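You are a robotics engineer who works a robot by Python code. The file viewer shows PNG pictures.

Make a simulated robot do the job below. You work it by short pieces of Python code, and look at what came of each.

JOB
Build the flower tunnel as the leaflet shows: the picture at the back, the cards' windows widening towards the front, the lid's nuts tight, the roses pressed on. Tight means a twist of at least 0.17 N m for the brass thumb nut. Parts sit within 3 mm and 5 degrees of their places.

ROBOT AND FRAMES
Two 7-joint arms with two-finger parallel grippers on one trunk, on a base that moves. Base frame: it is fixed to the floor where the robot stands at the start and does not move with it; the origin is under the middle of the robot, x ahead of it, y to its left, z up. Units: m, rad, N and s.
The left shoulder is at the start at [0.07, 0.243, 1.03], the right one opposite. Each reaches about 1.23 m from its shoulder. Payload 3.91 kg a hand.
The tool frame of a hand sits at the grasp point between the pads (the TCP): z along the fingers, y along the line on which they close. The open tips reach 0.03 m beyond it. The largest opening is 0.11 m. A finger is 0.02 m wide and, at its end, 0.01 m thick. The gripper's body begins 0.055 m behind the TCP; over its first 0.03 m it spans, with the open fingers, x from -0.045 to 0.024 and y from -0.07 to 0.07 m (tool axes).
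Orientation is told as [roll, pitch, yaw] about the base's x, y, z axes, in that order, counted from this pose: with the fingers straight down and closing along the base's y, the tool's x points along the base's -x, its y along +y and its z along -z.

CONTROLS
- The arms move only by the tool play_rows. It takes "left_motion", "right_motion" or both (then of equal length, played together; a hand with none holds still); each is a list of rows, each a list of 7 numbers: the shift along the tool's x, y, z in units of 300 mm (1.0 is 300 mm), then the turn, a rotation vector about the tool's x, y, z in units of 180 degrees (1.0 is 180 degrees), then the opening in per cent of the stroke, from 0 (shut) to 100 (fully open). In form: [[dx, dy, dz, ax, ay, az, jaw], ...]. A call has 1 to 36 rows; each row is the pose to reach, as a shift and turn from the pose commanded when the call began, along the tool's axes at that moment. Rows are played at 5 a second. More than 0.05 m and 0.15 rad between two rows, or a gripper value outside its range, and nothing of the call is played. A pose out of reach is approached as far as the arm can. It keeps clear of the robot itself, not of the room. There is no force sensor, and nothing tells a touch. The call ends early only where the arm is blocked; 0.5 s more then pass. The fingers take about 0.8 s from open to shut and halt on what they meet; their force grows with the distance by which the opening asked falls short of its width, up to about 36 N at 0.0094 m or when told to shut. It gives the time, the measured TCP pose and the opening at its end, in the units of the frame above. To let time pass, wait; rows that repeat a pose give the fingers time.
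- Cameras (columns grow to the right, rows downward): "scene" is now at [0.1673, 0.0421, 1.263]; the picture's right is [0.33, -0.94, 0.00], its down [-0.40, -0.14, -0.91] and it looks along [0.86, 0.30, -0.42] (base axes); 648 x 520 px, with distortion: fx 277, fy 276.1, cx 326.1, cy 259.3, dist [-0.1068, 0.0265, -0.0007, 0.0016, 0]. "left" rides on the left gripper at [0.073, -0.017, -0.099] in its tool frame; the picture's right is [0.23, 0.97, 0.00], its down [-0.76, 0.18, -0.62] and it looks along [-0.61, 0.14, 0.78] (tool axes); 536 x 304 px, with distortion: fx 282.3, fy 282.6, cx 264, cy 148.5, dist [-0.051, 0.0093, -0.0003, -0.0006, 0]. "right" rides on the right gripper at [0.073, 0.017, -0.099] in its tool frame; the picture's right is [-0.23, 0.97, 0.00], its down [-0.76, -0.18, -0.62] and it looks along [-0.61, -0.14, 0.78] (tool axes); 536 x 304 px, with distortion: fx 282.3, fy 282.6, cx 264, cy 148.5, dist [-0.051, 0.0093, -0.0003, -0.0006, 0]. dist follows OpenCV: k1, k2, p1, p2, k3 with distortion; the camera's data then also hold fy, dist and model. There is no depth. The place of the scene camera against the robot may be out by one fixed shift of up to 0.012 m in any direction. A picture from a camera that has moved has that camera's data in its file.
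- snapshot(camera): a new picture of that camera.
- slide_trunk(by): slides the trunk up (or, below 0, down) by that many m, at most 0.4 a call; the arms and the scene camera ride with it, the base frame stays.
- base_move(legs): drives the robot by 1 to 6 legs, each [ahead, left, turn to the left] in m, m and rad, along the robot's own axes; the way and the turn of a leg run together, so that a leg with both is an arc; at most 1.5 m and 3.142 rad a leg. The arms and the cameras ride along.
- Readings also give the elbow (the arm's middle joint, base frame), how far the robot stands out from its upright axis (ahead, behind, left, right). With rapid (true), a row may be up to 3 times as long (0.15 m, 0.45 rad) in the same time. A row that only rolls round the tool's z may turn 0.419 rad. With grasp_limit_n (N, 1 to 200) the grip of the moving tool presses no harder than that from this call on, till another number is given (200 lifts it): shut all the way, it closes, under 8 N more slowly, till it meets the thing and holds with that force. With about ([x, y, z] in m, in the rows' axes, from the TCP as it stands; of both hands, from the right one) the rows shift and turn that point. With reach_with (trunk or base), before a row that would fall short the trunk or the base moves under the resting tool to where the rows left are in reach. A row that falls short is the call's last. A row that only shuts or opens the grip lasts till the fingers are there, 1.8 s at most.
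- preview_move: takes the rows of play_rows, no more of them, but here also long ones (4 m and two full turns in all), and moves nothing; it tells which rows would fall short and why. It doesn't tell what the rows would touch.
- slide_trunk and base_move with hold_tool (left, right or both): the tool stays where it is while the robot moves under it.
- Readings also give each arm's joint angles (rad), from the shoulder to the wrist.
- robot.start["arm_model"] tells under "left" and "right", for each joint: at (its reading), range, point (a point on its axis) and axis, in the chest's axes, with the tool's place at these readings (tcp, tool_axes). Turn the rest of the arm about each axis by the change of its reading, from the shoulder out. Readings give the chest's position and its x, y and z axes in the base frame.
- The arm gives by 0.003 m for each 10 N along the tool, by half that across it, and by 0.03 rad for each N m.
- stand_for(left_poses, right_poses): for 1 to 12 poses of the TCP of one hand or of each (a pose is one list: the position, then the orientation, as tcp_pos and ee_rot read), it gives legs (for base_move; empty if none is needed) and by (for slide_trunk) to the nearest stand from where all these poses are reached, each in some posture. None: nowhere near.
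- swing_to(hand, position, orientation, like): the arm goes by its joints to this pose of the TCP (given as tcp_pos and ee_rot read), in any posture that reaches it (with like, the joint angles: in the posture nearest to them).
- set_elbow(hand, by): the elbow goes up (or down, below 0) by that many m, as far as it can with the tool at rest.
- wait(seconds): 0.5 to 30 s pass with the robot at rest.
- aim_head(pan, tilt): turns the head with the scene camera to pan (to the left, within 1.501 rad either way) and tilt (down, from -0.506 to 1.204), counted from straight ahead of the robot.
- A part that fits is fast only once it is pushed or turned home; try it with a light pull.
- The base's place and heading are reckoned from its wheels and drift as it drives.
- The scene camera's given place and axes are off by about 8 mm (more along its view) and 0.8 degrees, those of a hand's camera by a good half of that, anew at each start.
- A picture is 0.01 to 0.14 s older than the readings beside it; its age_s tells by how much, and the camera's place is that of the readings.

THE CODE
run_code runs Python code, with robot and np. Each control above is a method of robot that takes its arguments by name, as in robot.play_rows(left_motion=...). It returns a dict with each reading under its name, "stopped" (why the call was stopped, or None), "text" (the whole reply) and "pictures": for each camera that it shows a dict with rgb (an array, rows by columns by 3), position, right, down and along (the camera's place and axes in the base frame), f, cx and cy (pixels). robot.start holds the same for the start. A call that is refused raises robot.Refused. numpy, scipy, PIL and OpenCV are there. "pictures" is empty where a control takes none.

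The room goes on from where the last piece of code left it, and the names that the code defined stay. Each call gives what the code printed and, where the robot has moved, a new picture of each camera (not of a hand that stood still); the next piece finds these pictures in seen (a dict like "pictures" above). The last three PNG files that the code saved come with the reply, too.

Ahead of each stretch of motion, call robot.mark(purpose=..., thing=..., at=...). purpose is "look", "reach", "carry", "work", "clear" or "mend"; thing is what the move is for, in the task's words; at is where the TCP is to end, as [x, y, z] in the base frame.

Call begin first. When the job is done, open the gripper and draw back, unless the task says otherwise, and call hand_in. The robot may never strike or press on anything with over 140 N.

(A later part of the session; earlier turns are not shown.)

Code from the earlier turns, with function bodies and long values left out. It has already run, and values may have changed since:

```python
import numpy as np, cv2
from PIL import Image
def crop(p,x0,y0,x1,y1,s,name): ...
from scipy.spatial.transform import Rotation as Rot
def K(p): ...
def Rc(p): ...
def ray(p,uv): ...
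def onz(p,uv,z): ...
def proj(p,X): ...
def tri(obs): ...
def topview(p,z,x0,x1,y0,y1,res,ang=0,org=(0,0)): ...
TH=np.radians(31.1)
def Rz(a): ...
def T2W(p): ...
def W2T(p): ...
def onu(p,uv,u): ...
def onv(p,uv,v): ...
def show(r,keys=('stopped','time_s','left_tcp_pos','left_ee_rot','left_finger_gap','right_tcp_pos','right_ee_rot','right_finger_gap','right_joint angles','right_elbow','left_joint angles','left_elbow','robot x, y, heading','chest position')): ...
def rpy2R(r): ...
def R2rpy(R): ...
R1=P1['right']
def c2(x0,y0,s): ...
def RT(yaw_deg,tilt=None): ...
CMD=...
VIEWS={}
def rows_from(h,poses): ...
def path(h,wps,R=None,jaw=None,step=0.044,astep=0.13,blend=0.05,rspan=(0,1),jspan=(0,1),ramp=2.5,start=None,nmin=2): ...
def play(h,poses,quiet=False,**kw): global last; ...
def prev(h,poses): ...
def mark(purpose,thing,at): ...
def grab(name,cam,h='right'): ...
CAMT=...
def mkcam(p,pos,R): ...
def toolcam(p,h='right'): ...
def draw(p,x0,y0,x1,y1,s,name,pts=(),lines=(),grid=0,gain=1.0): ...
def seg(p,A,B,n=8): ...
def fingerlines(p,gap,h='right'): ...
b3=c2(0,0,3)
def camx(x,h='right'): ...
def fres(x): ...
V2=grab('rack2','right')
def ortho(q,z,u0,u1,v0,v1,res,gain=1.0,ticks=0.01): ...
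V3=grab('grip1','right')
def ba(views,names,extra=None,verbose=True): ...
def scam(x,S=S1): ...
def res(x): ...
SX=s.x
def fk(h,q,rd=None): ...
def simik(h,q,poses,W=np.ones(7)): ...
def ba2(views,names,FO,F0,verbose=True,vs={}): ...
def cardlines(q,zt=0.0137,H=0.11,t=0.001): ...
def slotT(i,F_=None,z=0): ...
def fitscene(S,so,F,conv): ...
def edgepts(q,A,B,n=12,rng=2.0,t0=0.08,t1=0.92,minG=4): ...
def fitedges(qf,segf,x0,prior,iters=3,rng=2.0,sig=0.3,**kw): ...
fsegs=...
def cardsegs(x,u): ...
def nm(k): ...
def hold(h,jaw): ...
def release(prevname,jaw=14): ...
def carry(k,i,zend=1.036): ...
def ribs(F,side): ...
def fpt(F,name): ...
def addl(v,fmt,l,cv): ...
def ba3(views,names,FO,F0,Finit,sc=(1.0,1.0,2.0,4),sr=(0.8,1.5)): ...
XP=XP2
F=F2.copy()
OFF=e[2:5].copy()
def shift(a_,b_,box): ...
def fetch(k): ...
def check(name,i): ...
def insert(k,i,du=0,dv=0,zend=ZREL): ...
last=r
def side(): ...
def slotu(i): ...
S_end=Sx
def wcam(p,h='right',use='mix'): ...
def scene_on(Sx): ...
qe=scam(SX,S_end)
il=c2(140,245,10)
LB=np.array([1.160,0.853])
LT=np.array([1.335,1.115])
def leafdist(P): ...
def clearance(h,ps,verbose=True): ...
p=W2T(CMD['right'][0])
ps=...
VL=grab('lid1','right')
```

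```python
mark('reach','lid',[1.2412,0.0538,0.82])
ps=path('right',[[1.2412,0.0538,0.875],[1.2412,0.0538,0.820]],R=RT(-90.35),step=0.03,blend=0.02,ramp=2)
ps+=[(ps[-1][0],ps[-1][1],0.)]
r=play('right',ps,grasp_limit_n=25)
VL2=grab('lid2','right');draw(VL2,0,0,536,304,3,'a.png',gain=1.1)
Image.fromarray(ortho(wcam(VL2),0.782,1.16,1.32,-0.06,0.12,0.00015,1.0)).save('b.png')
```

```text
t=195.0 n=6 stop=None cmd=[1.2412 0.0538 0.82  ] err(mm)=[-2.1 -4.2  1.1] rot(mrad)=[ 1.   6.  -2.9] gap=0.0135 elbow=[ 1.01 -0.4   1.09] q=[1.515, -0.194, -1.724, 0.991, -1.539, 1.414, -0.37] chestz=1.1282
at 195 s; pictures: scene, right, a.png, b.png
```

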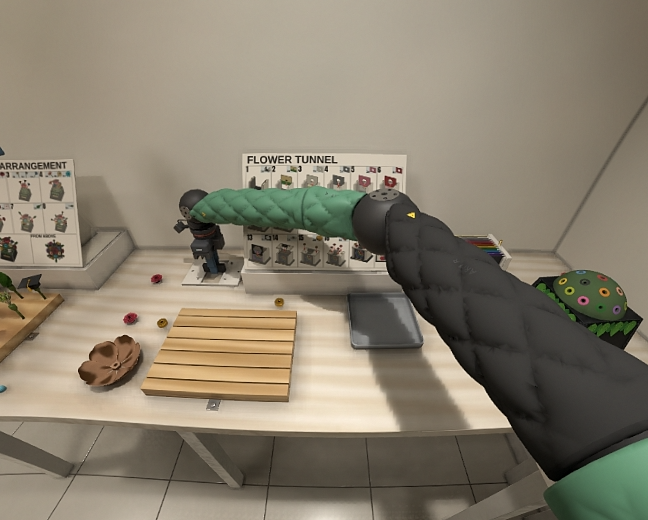

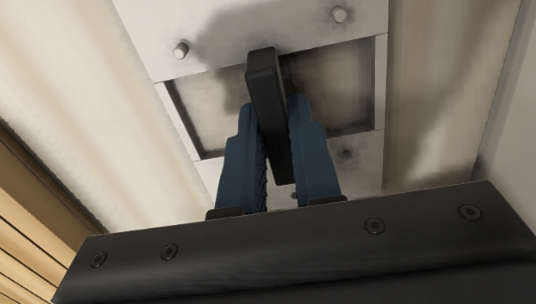

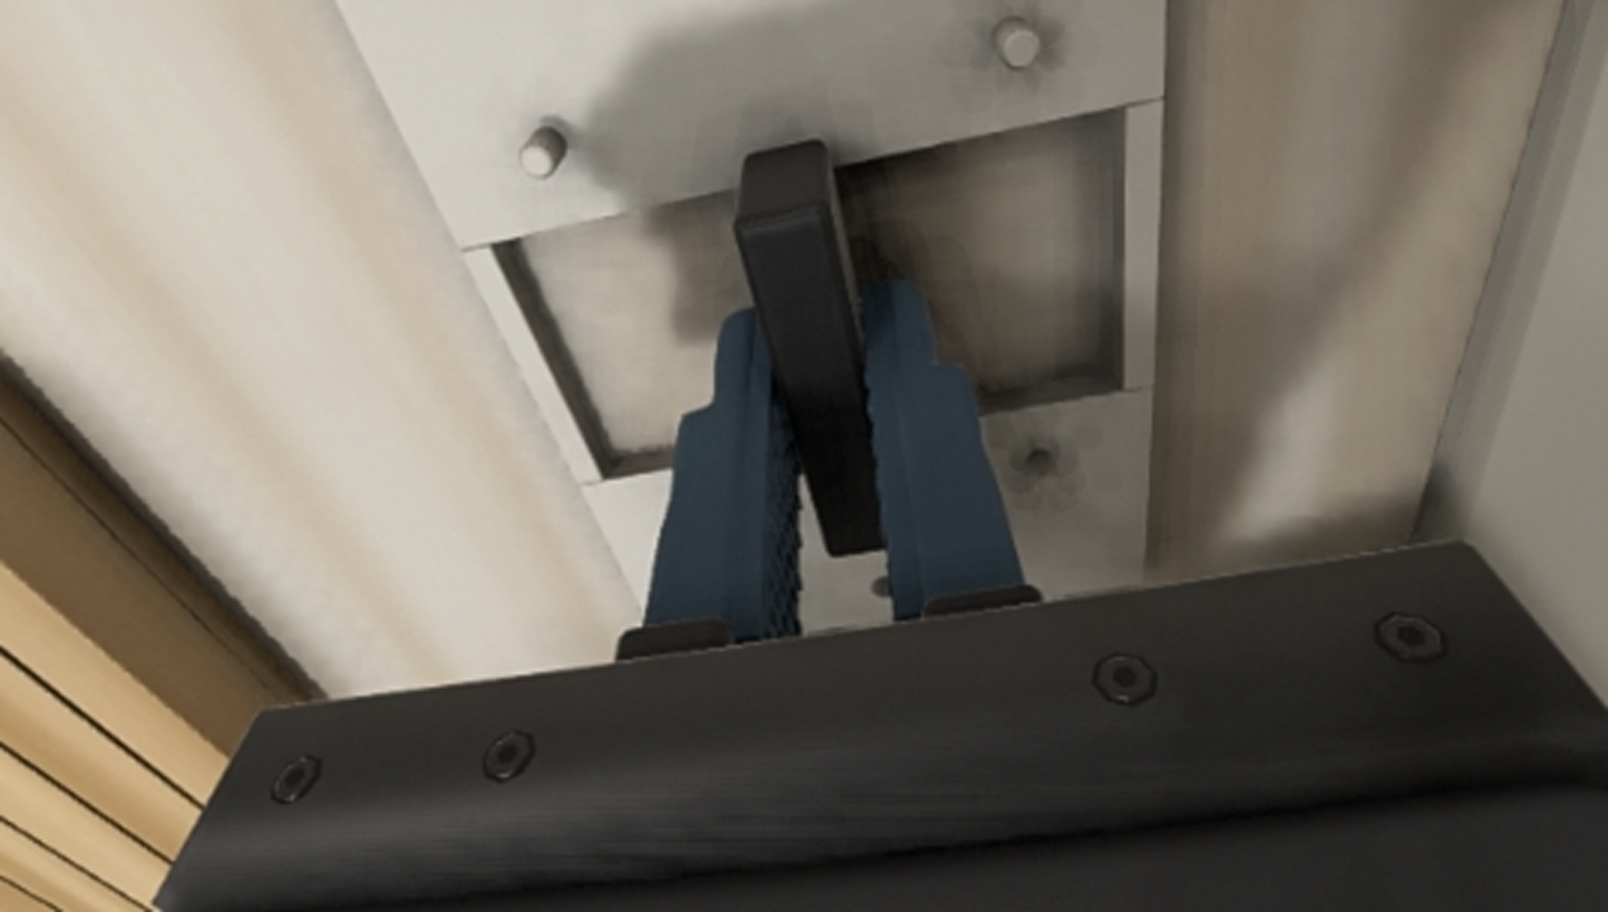

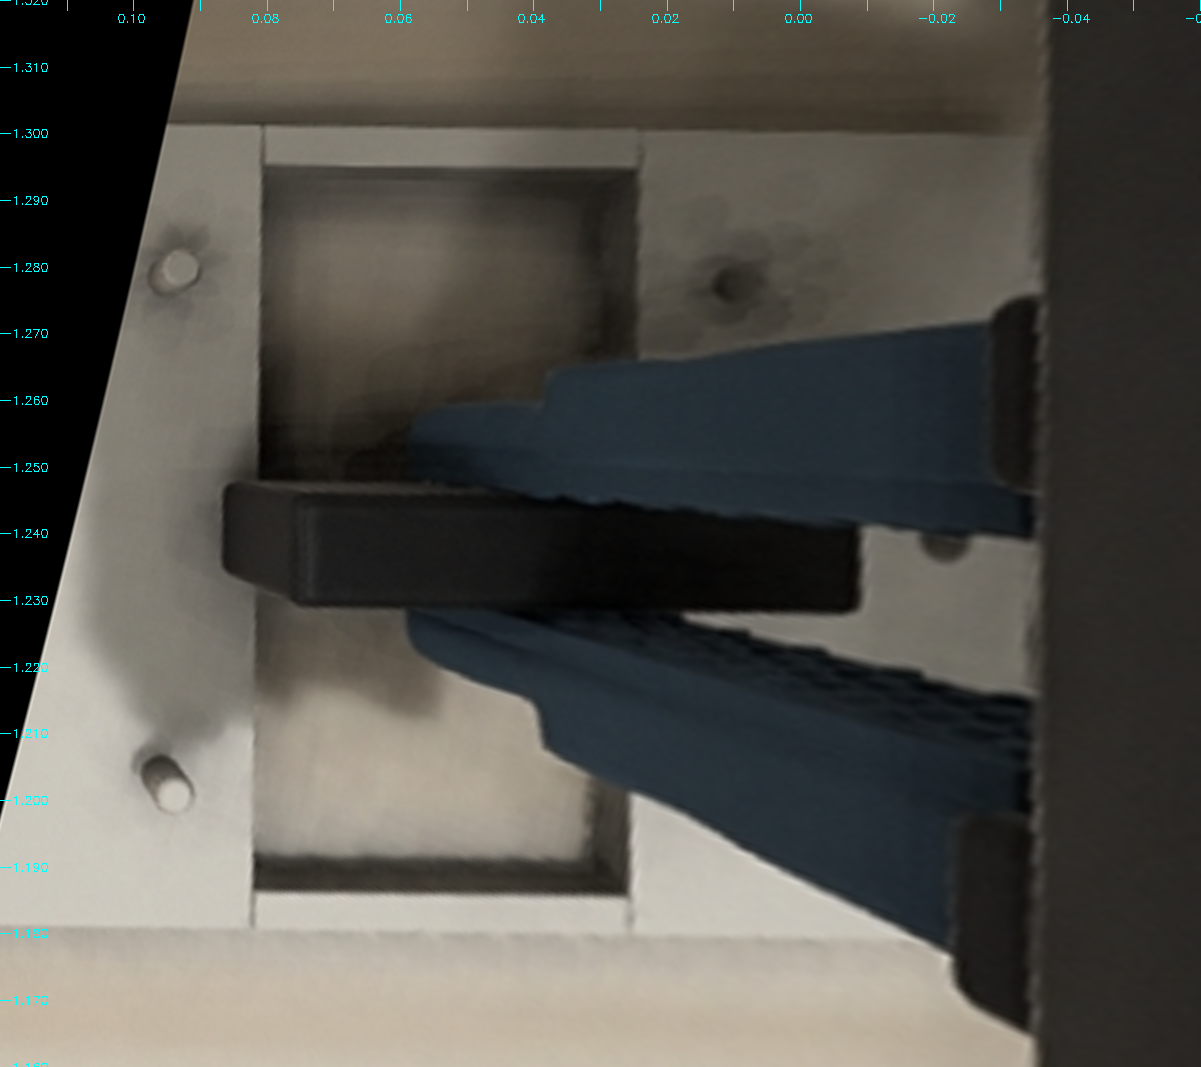

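```python
FC=np.array([1.2275,-0.7094])
mark('carry','lid',[FC[0],FC[1],0.944])
ps=path('right',[[1.2412,0.0538,0.95],[1.09,0.03,1.02],[1.09,-0.56,1.035],[FC[0],FC[1],1.035]],R=RT(-90.1),blend=[0.04,0.08,0.10],ramp=3.5)
clearance('right',ps)
# lid corners against the leaflet
print(min(leafdist(np.array([W2T(p)+[a_,b_,-0.04] for a_ in(-.06,.06) for b_ in(-.087,0,.087)])).min() for p,_,_ in ps))
r=play('right',ps)
VL3=grab('lid3','right');draw(VL3,0,0,536,304,3,'a.png',gain=1.2)
Image.fromarray(ortho(wcam(VL3),0.8985,1.14,1.32,-0.83,-0.64,0.00016,1.2)).save('b.png')
```

```text
min clear: forearm-leaflet, hand-leaflet, elbow-wall, hand-backwall, lowest forearm [0.012 0.071 0.041 0.052 0.956] q end [ 1.73  1.02 -1.61  1.66 -1.48  1.66 -0.92] q2min -0.22 q7 -0.92 -0.04
0.026428863896885924
t=201.6 n=28 stop=None cmd=[ 1.2275 -0.7094  1.035 ] err(mm)=[-3.1 -1.2  0.5] rot(mrad)=[-3.   5.   0.7] gap=0.0135 elbow=[ 0.8  -0.98  1.18] q=[1.749, 1.026, -1.62, 1.677, -1.47, 1.662, -0.915] chestz=1.1292
at 202 s; pictures: scene, right, a.png, b.png
```

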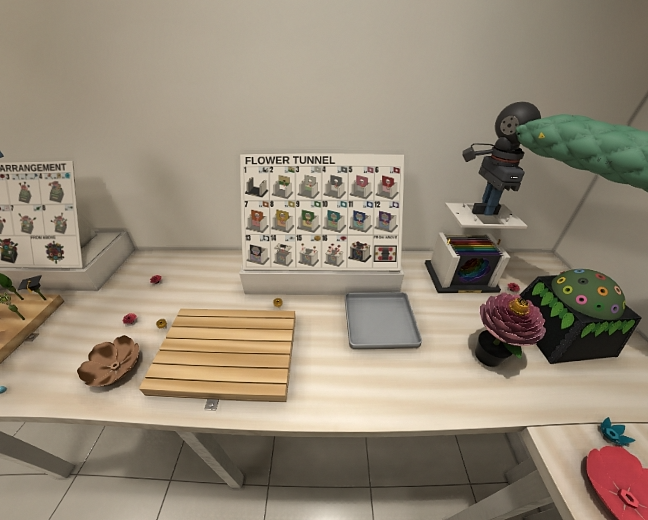

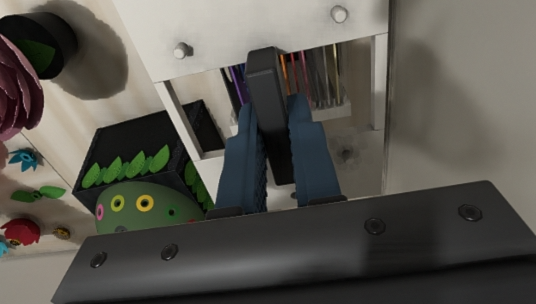

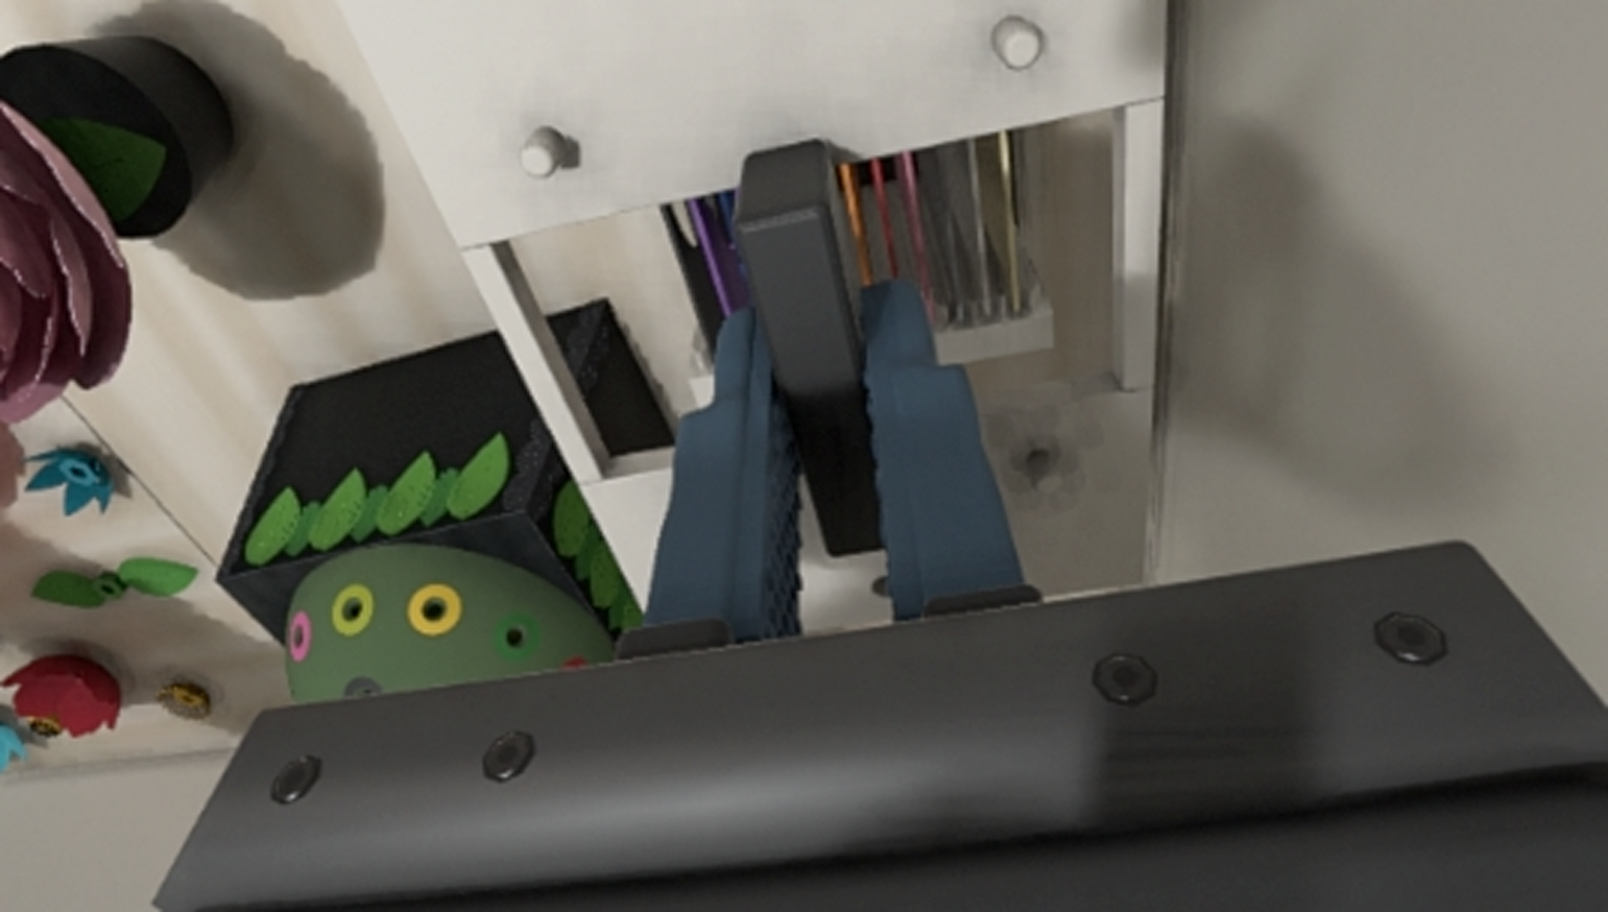

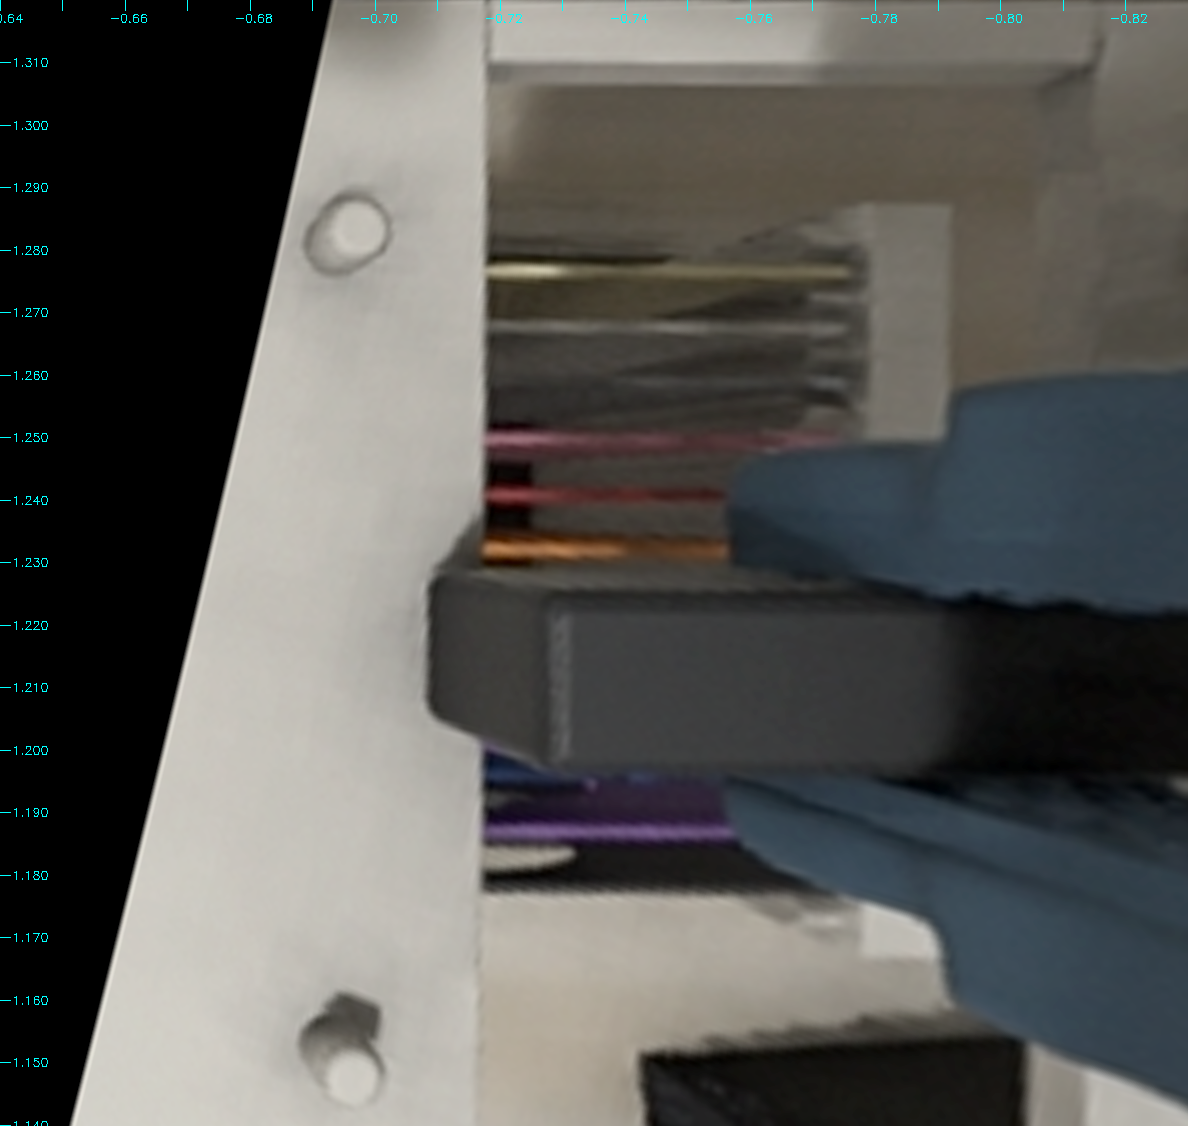

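```python
tgt=np.array([1.2275,-0.7094])
ps=[(T2W([tgt[0],tgt[1],z]),RT(-90.15),0.) for z in (1.027,1.01,0.99,0.975,0.966,0.961,0.957,0.954)]
r=play('right',ps)
VL4=grab('lid4','right');Sx=robot.snapshot(camera='scene')['pictures']['scene']
draw(VL4,140,0,410,220,5,'a.png',gain=1.2);draw(Sx,420,200,530,300,11,'b.png')
```

```text
t=203.5 n=8 stop=None cmd=[ 1.2275 -0.7094  0.954 ] err(mm)=[ 0.2 -3.6  0.4] rot(mrad)=[-3.   5.   1.6] gap=0.0135 elbow=[ 0.8  -0.99  1.16] q=[1.677, 1.037, -1.669, 1.691, -1.518, 1.557, -0.915] chestz=1.1272
at 204 s; pictures: scene, right, a.png, b.png
```

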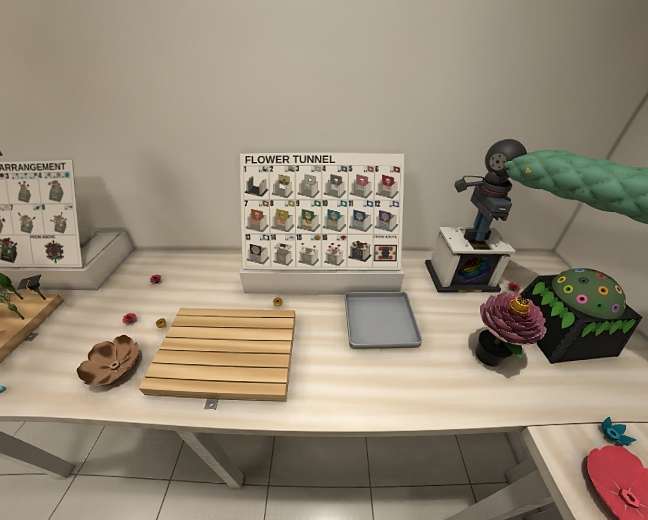

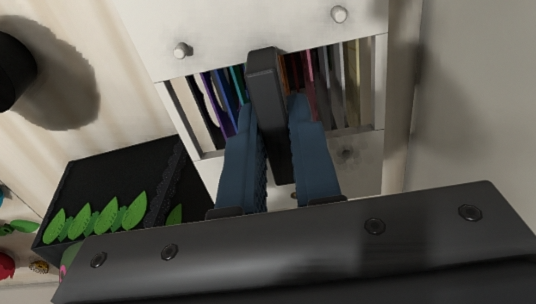

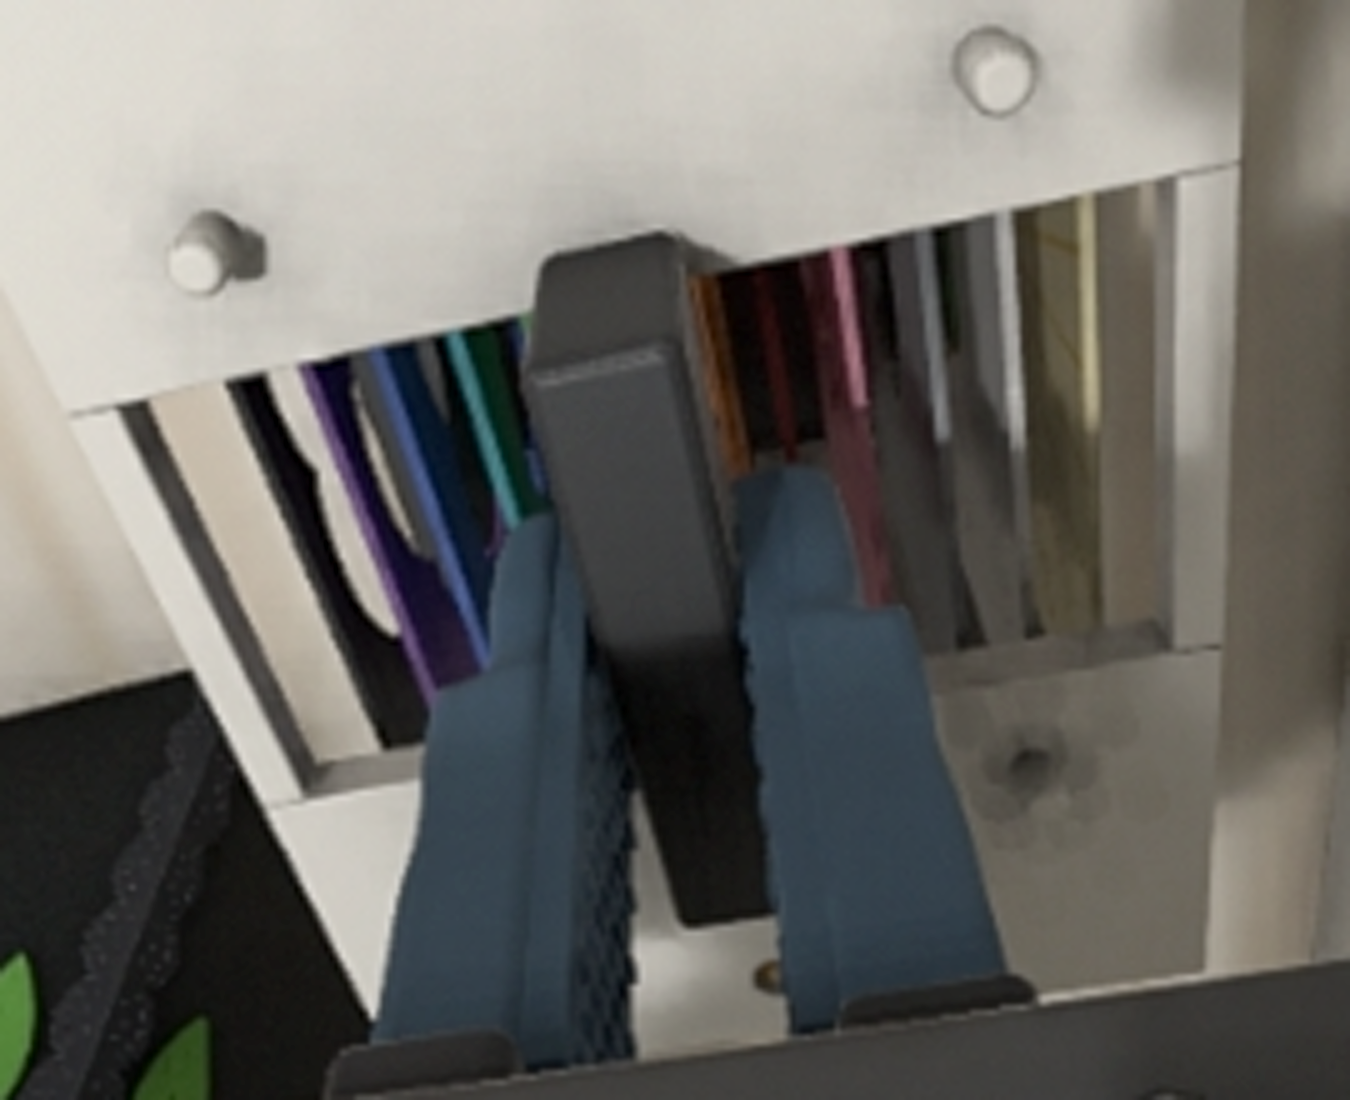

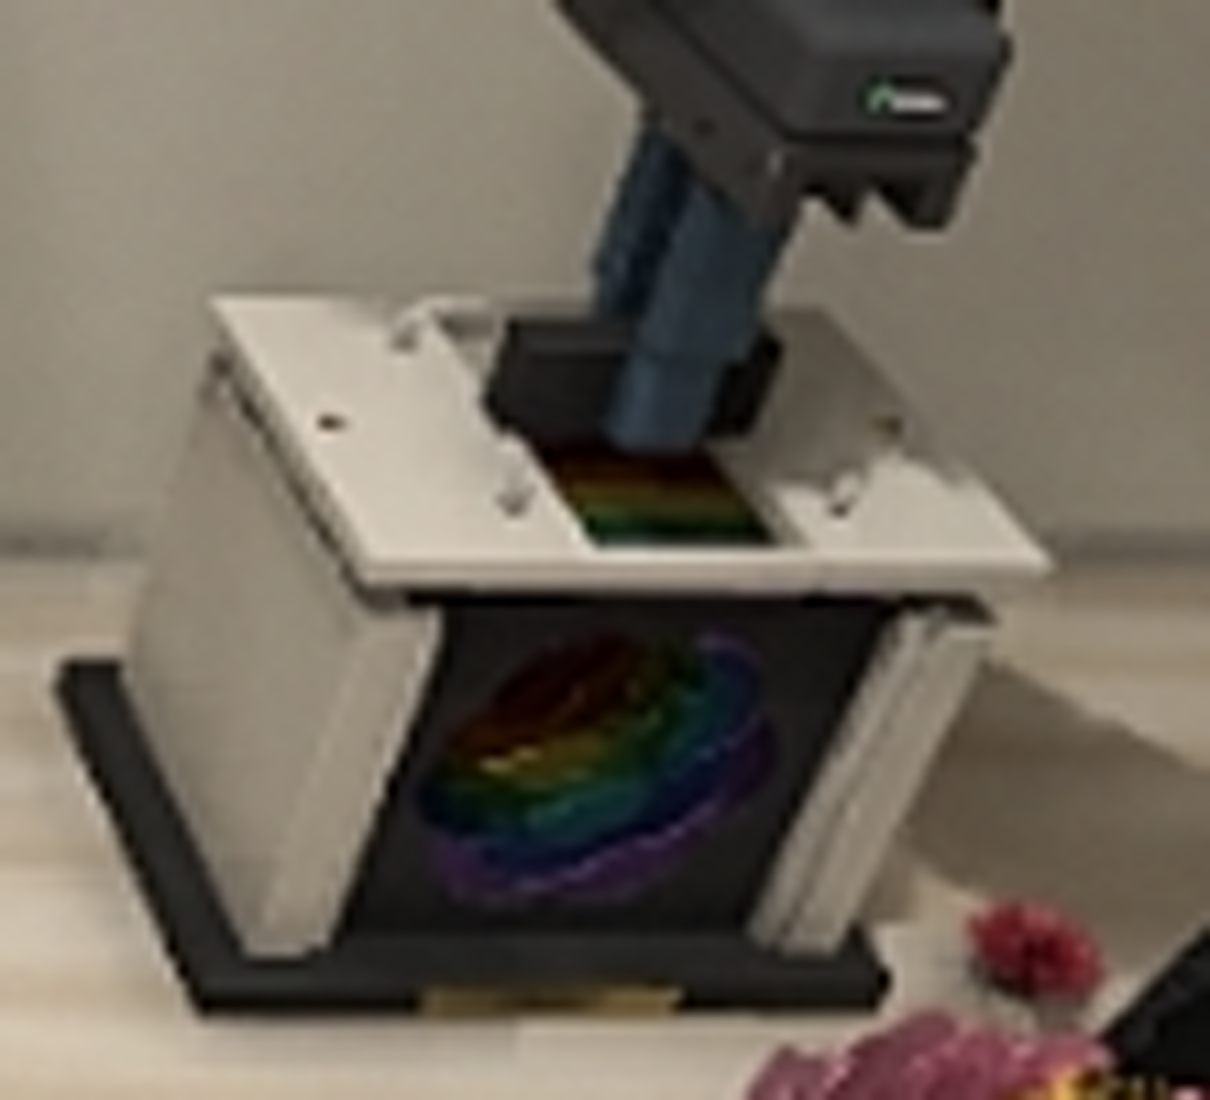

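```python
ps=[(T2W([tgt[0],tgt[1],z]),RT(-90.15),0.) for z in (0.950,0.946,0.9435,0.9425)]
r=play('right',ps)
Sx=robot.snapshot(camera='scene')['pictures']['scene'];A=draw(Sx,420,200,530,300,8,None)
if r['dp'][2]<0.006:
    r=release('lid',36);print(r['dp'],r['right_finger_gap'])
VL5=grab('lid5','right');Sx=robot.snapshot(camera='scene')['pictures']['scene']
draw(VL5,140,0,410,220,5,'a.png',gain=1.2);Image.fromarray(np.hstack([A,draw(Sx,420,200,530,300,8,None)])).save('b.png')
```

```text
t=204.6 n=4 stop=None cmd=[ 1.2275 -0.7094  0.9425] err(mm)=[-2.5 -2.1  2.6] rot(mrad)=[1.  7.  1.6] gap=0.0135 elbow=[ 0.8  -0.99  1.15] q=[1.665, 1.035, -1.67, 1.693, -1.527, 1.545, -0.913] chestz=1.1273
[-0.0012 -0.0027  0.0018] 0.0394
at 205 s; pictures: scene, right, a.png, b.png
```

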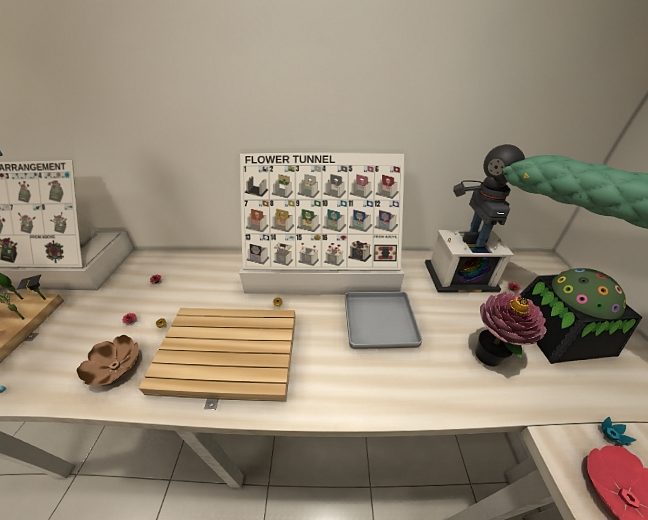

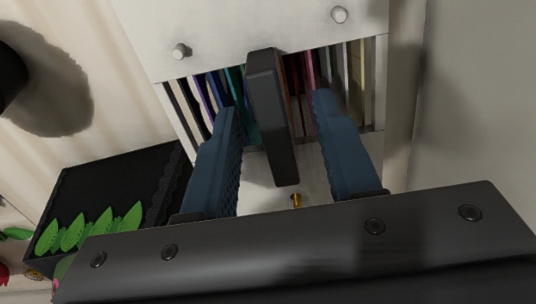

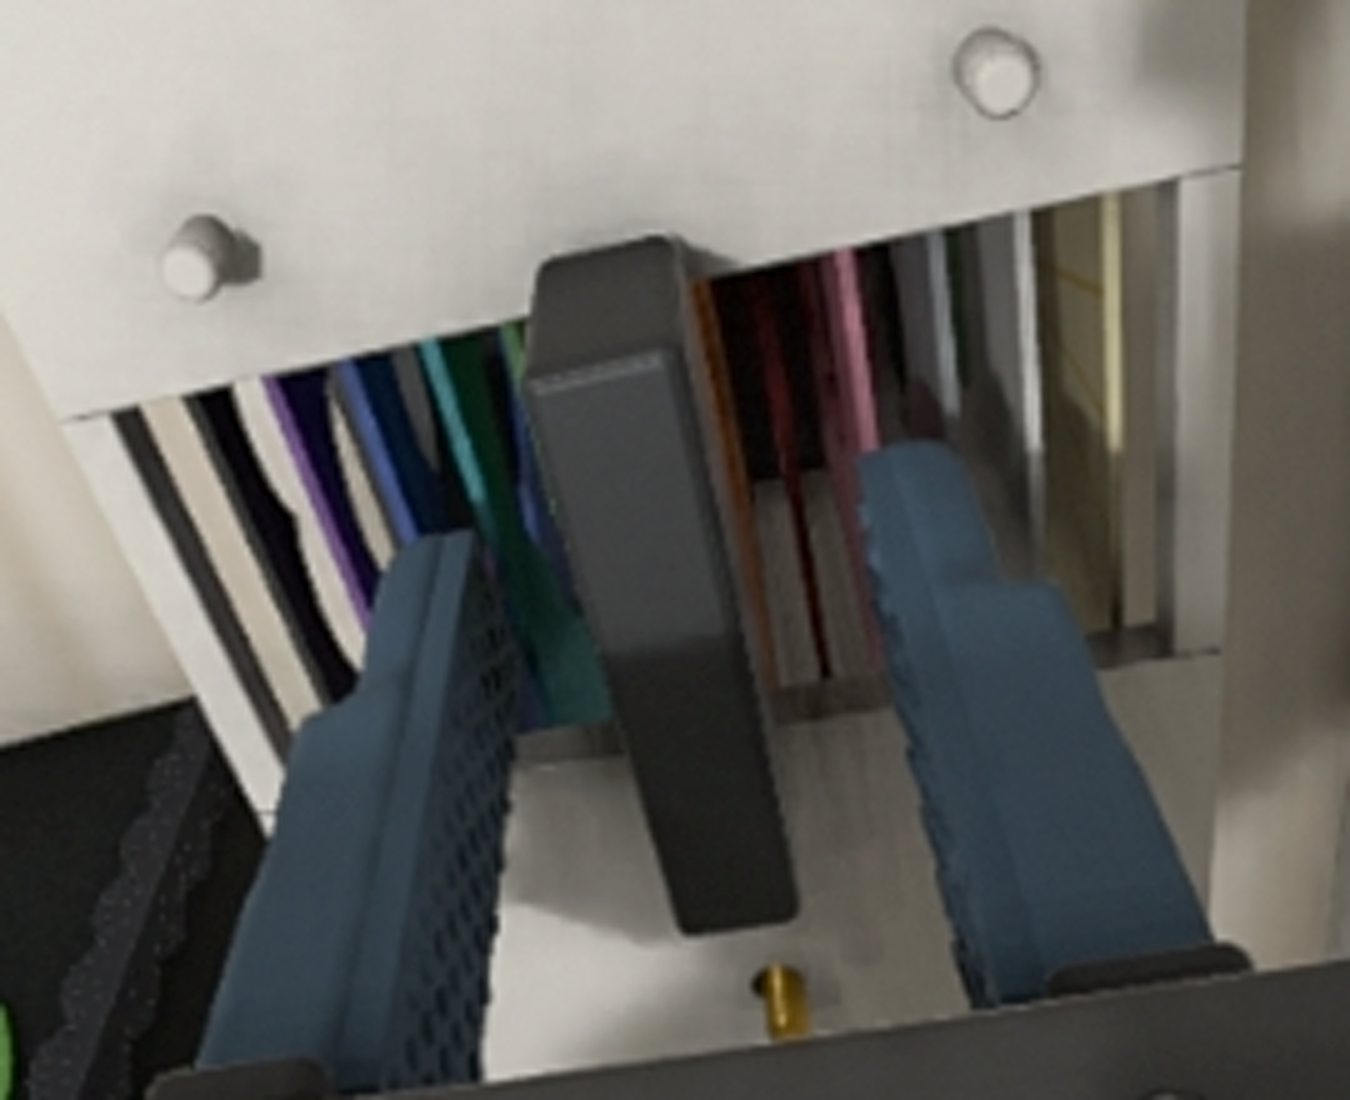

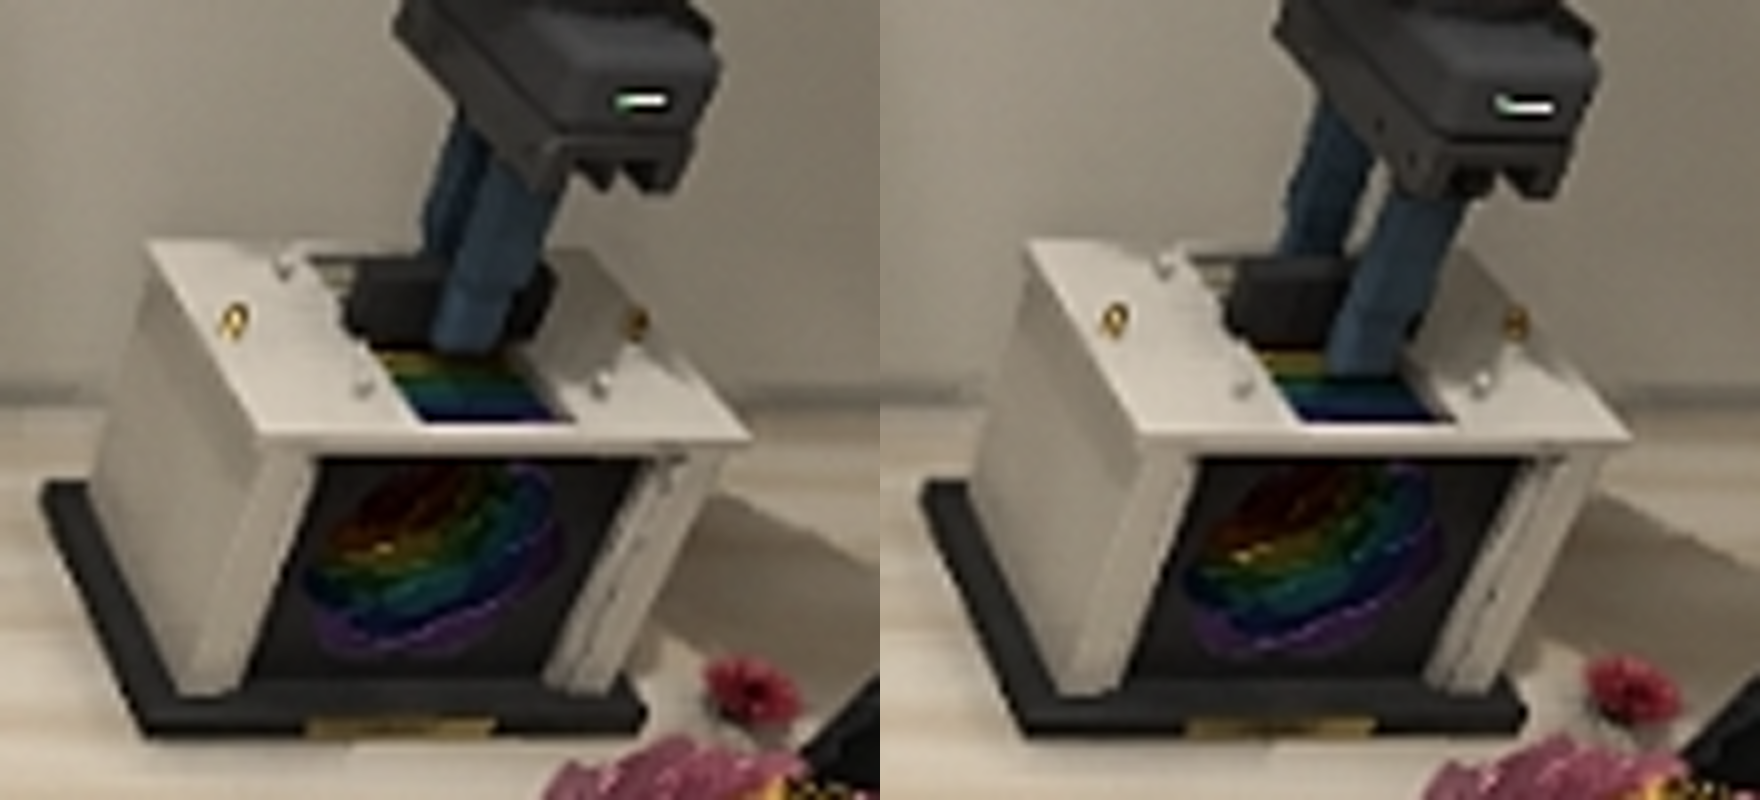

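```python
draw(VIEWS['g_yellow'],0,0,536,304,3,'a.png',gain=1.2)
draw(VIEWS['g_red'],0,0,536,304,3,'b.png',gain=1.2)
for n in ('leafc','standT','nut2','screw'): print(n,W2T(XP[n]))
qR1=wcam(R1);qS=scam(SX)
bb=lambda x,y:(535-((x+0.5)/4-0.5),303-((y+0.5)/4-0.5+120))
print('leaflet top right',W2T(tri([(qS,(405.3,155)),(qR1,bb(1590,22))])[0]))
for uv in ((405.3,155),(403,270.5),(403.5,290.5)): print(onu(qS,uv,1.335 if uv[1]<200 else 1.16))
```

```text
leafc [ 1.1622 -0.0759  0.8542]
standT [ 1.1526 -0.064   0.8525]
nut2 [ 1.1124 -0.1658  0.7872]
screw [ 1.0777 -0.0681  0.7757]
leaflet top right [ 1.3141 -0.4955  1.1169]
[ 1.335  -0.5028  1.1116]
[ 1.16   -0.4997  0.8577]
[ 1.16   -0.5146  0.7828]
at 205 s; pictures: a.png, b.png
```

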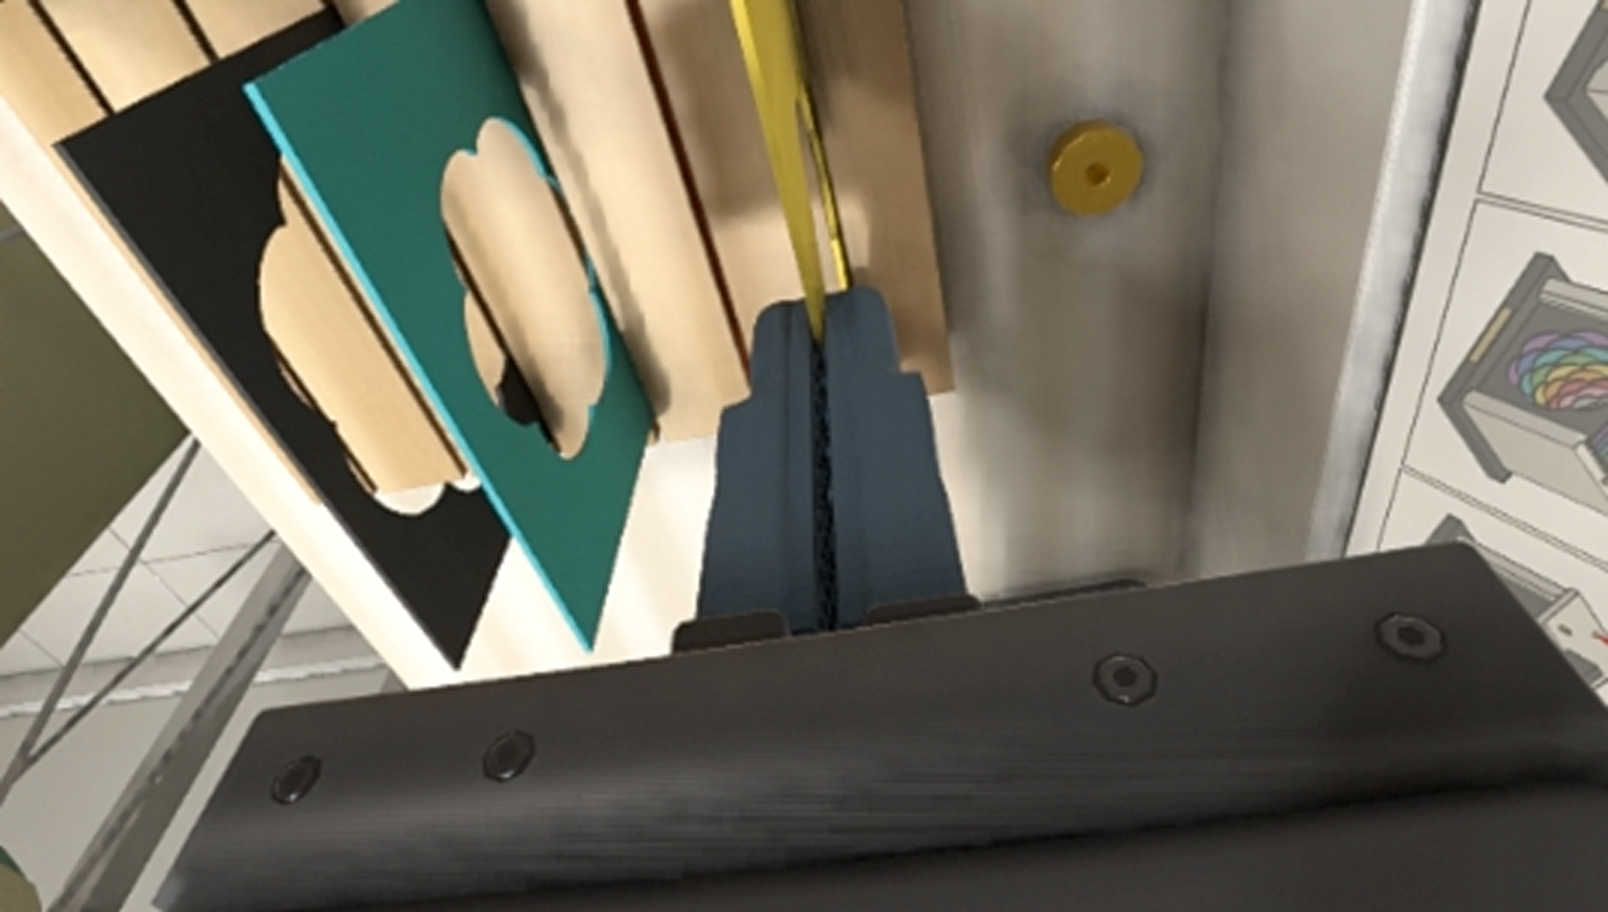

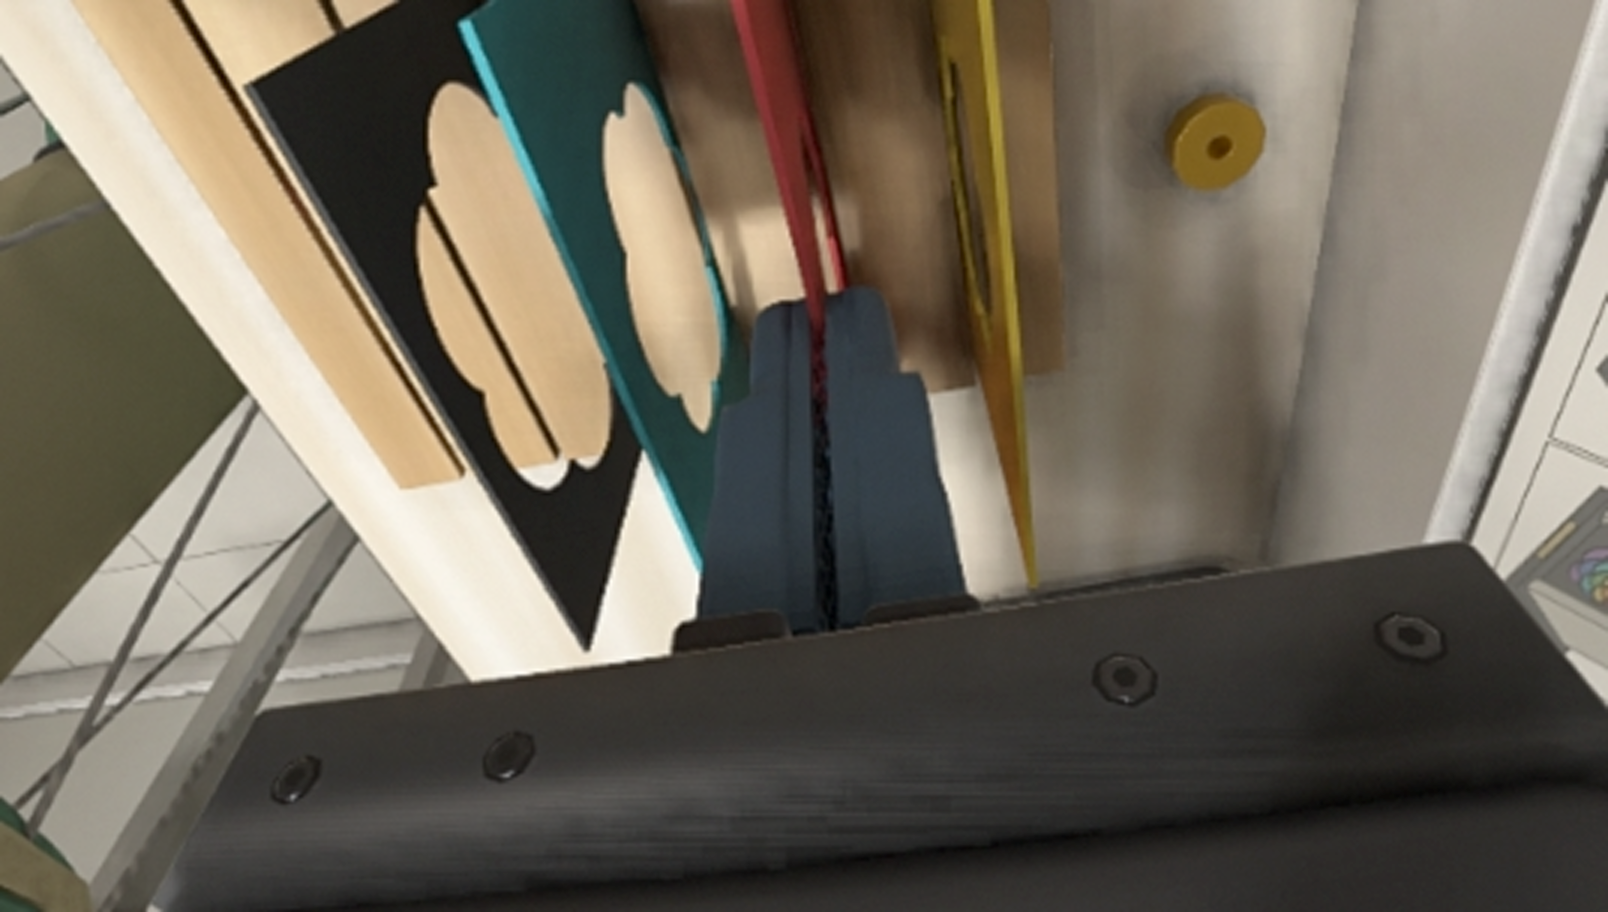

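```python
X,e_=tri([(wcam(VIEWS['g_yellow']),b3(1097,173)),(wcam(VIEWS['g_red']),b3(1220,146)),(wcam(VIEWS['g_purple']),b3(1186,534)),(wcam(V3),b3(1101,557)),(wcam(V2),b3(1067,452))]);N2=W2T(X);print(N2,np.round(e_,4))
LB=np.array([1.162,0.854]);LT=np.array([1.314,1.117])
def clearance(h,ps,verbose=True):
    sim=simik(h,last[h+'_joint angles'],ps);m=[]
    for (q_,e_),(p,Rr,_) in zip(sim,ps):
        t,R,P,A=fk(h,q_);P=P@Rz(TH)
        fa=np.linspace(P[3],P[5],15);rad=np.r_[0.085,0.08,np.linspace(0.06,0.04,13)]
        body=np.array([W2T(p+Rr@np.array([x,y,z])) for x,y,z in [(-.045,-.075,-.052),(-.045,.075,-.052),(.024,-.075,-.052),(.024,.075,-.052),(0.105,0.04,-0.085),(0.105,-0.02,-0.085),(0,0,0.033),(-.045,-.075,-.12),(-.045,.075,-.12)]])
        m.append(((leafdist(fa)-rad).min(),leafdist(body).min(),P[3][1]-0.09+1.115,1.368-max(body[:,0].max(),P[5][0]+0.05),(fa[:,2]-rad).min()))
    m=np.array(m);qs=np.array([s[0] for s in sim])
    if verbose: print('min clear: forearm-leaflet, hand-leaflet, elbow-wall, hand-backwall, lowest forearm',np.round(m.min(0),3),'q end',np.round(qs[-1],2),'q2min',qs[:,1].min().round(2),'q7',qs[:,6].min().round(2),qs[:,6].max().round(2))
    return m
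def leafdist(P):
    P=np.atleast_2d(P);d=(LT-LB);L_=np.linalg.norm(d);d=d/L_
    s=np.clip((P[:,[0,2]]-LB)@d,0,L_);Q=np.c_[LB[0]+s*d[0],np.clip(P[:,1],-0.503,-0.072),LB[1]+s*d[1]]
    return np.linalg.norm(P-Q,axis=1)
p=W2T(CMD['right'][0])
ps=path('right',[[p[0],p[1],1.01],[1.11,-0.55,1.0],[N2[0]-0.004,N2[1],0.93],[N2[0]-0.001,N2[1],0.862]],R=RT(0),blend=[0.03,0.1,0.05],ramp=3,rspan=(0.12,0.88))
print(len(ps));m=clearance('right',ps);clearance('right',ps+path('right',[[N2[0],N2[1],0.811]],start=ps[-1]))
assert m.min(0)[:4].min()>0.015
mark('reach','brass thumb nut',[N2[0],N2[1],0.811])
r=play('right',ps)
VN1=grab('nutA1','right');draw(VN1,0,0,536,304,3,'a.png',gain=1.1)
Image.fromarray(ortho(wcam(VN1),N2[2],N2[0]-0.03,N2[0]+0.06,N2[1]-0.04,N2[1]+0.04,0.0001,1.0)).save('b.png')
```

```text
[ 1.1127 -0.165   0.7882] [0.0009 0.0004 0.0004 0.0004 0.0011]
19
min clear: forearm-leaflet, hand-leaflet, elbow-wall, hand-backwall, lowest forearm [0.103 0.035 0.04  0.065 1.012] q end [ 1.55  0.27 -1.69  1.73 -1.61  1.46 -1.67] q2min 0.27 q7 -1.68 -0.88
min clear: forearm-leaflet, hand-leaflet, elbow-wall, hand-backwall, lowest forearm [0.076 0.008 0.04  0.065 0.961] q end [ 1.5   0.27 -1.72  1.71 -1.67  1.41 -1.68] q2min 0.27 q7 -1.68 -0.88
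t=209.8 n=19 stop=None cmd=[ 1.1117 -0.165   0.862 ] err(mm)=[-2.7 -2.4  0.9] rot(mrad)=[-1.   1.   0.2] gap=0.0394 elbow=[ 1.02 -0.66  1.11] q=[1.536, 0.295, -1.667, 1.77, -1.632, 1.468, -1.656] chestz=1.1322
at 210 s; pictures: scene, right, a.png, b.png
```

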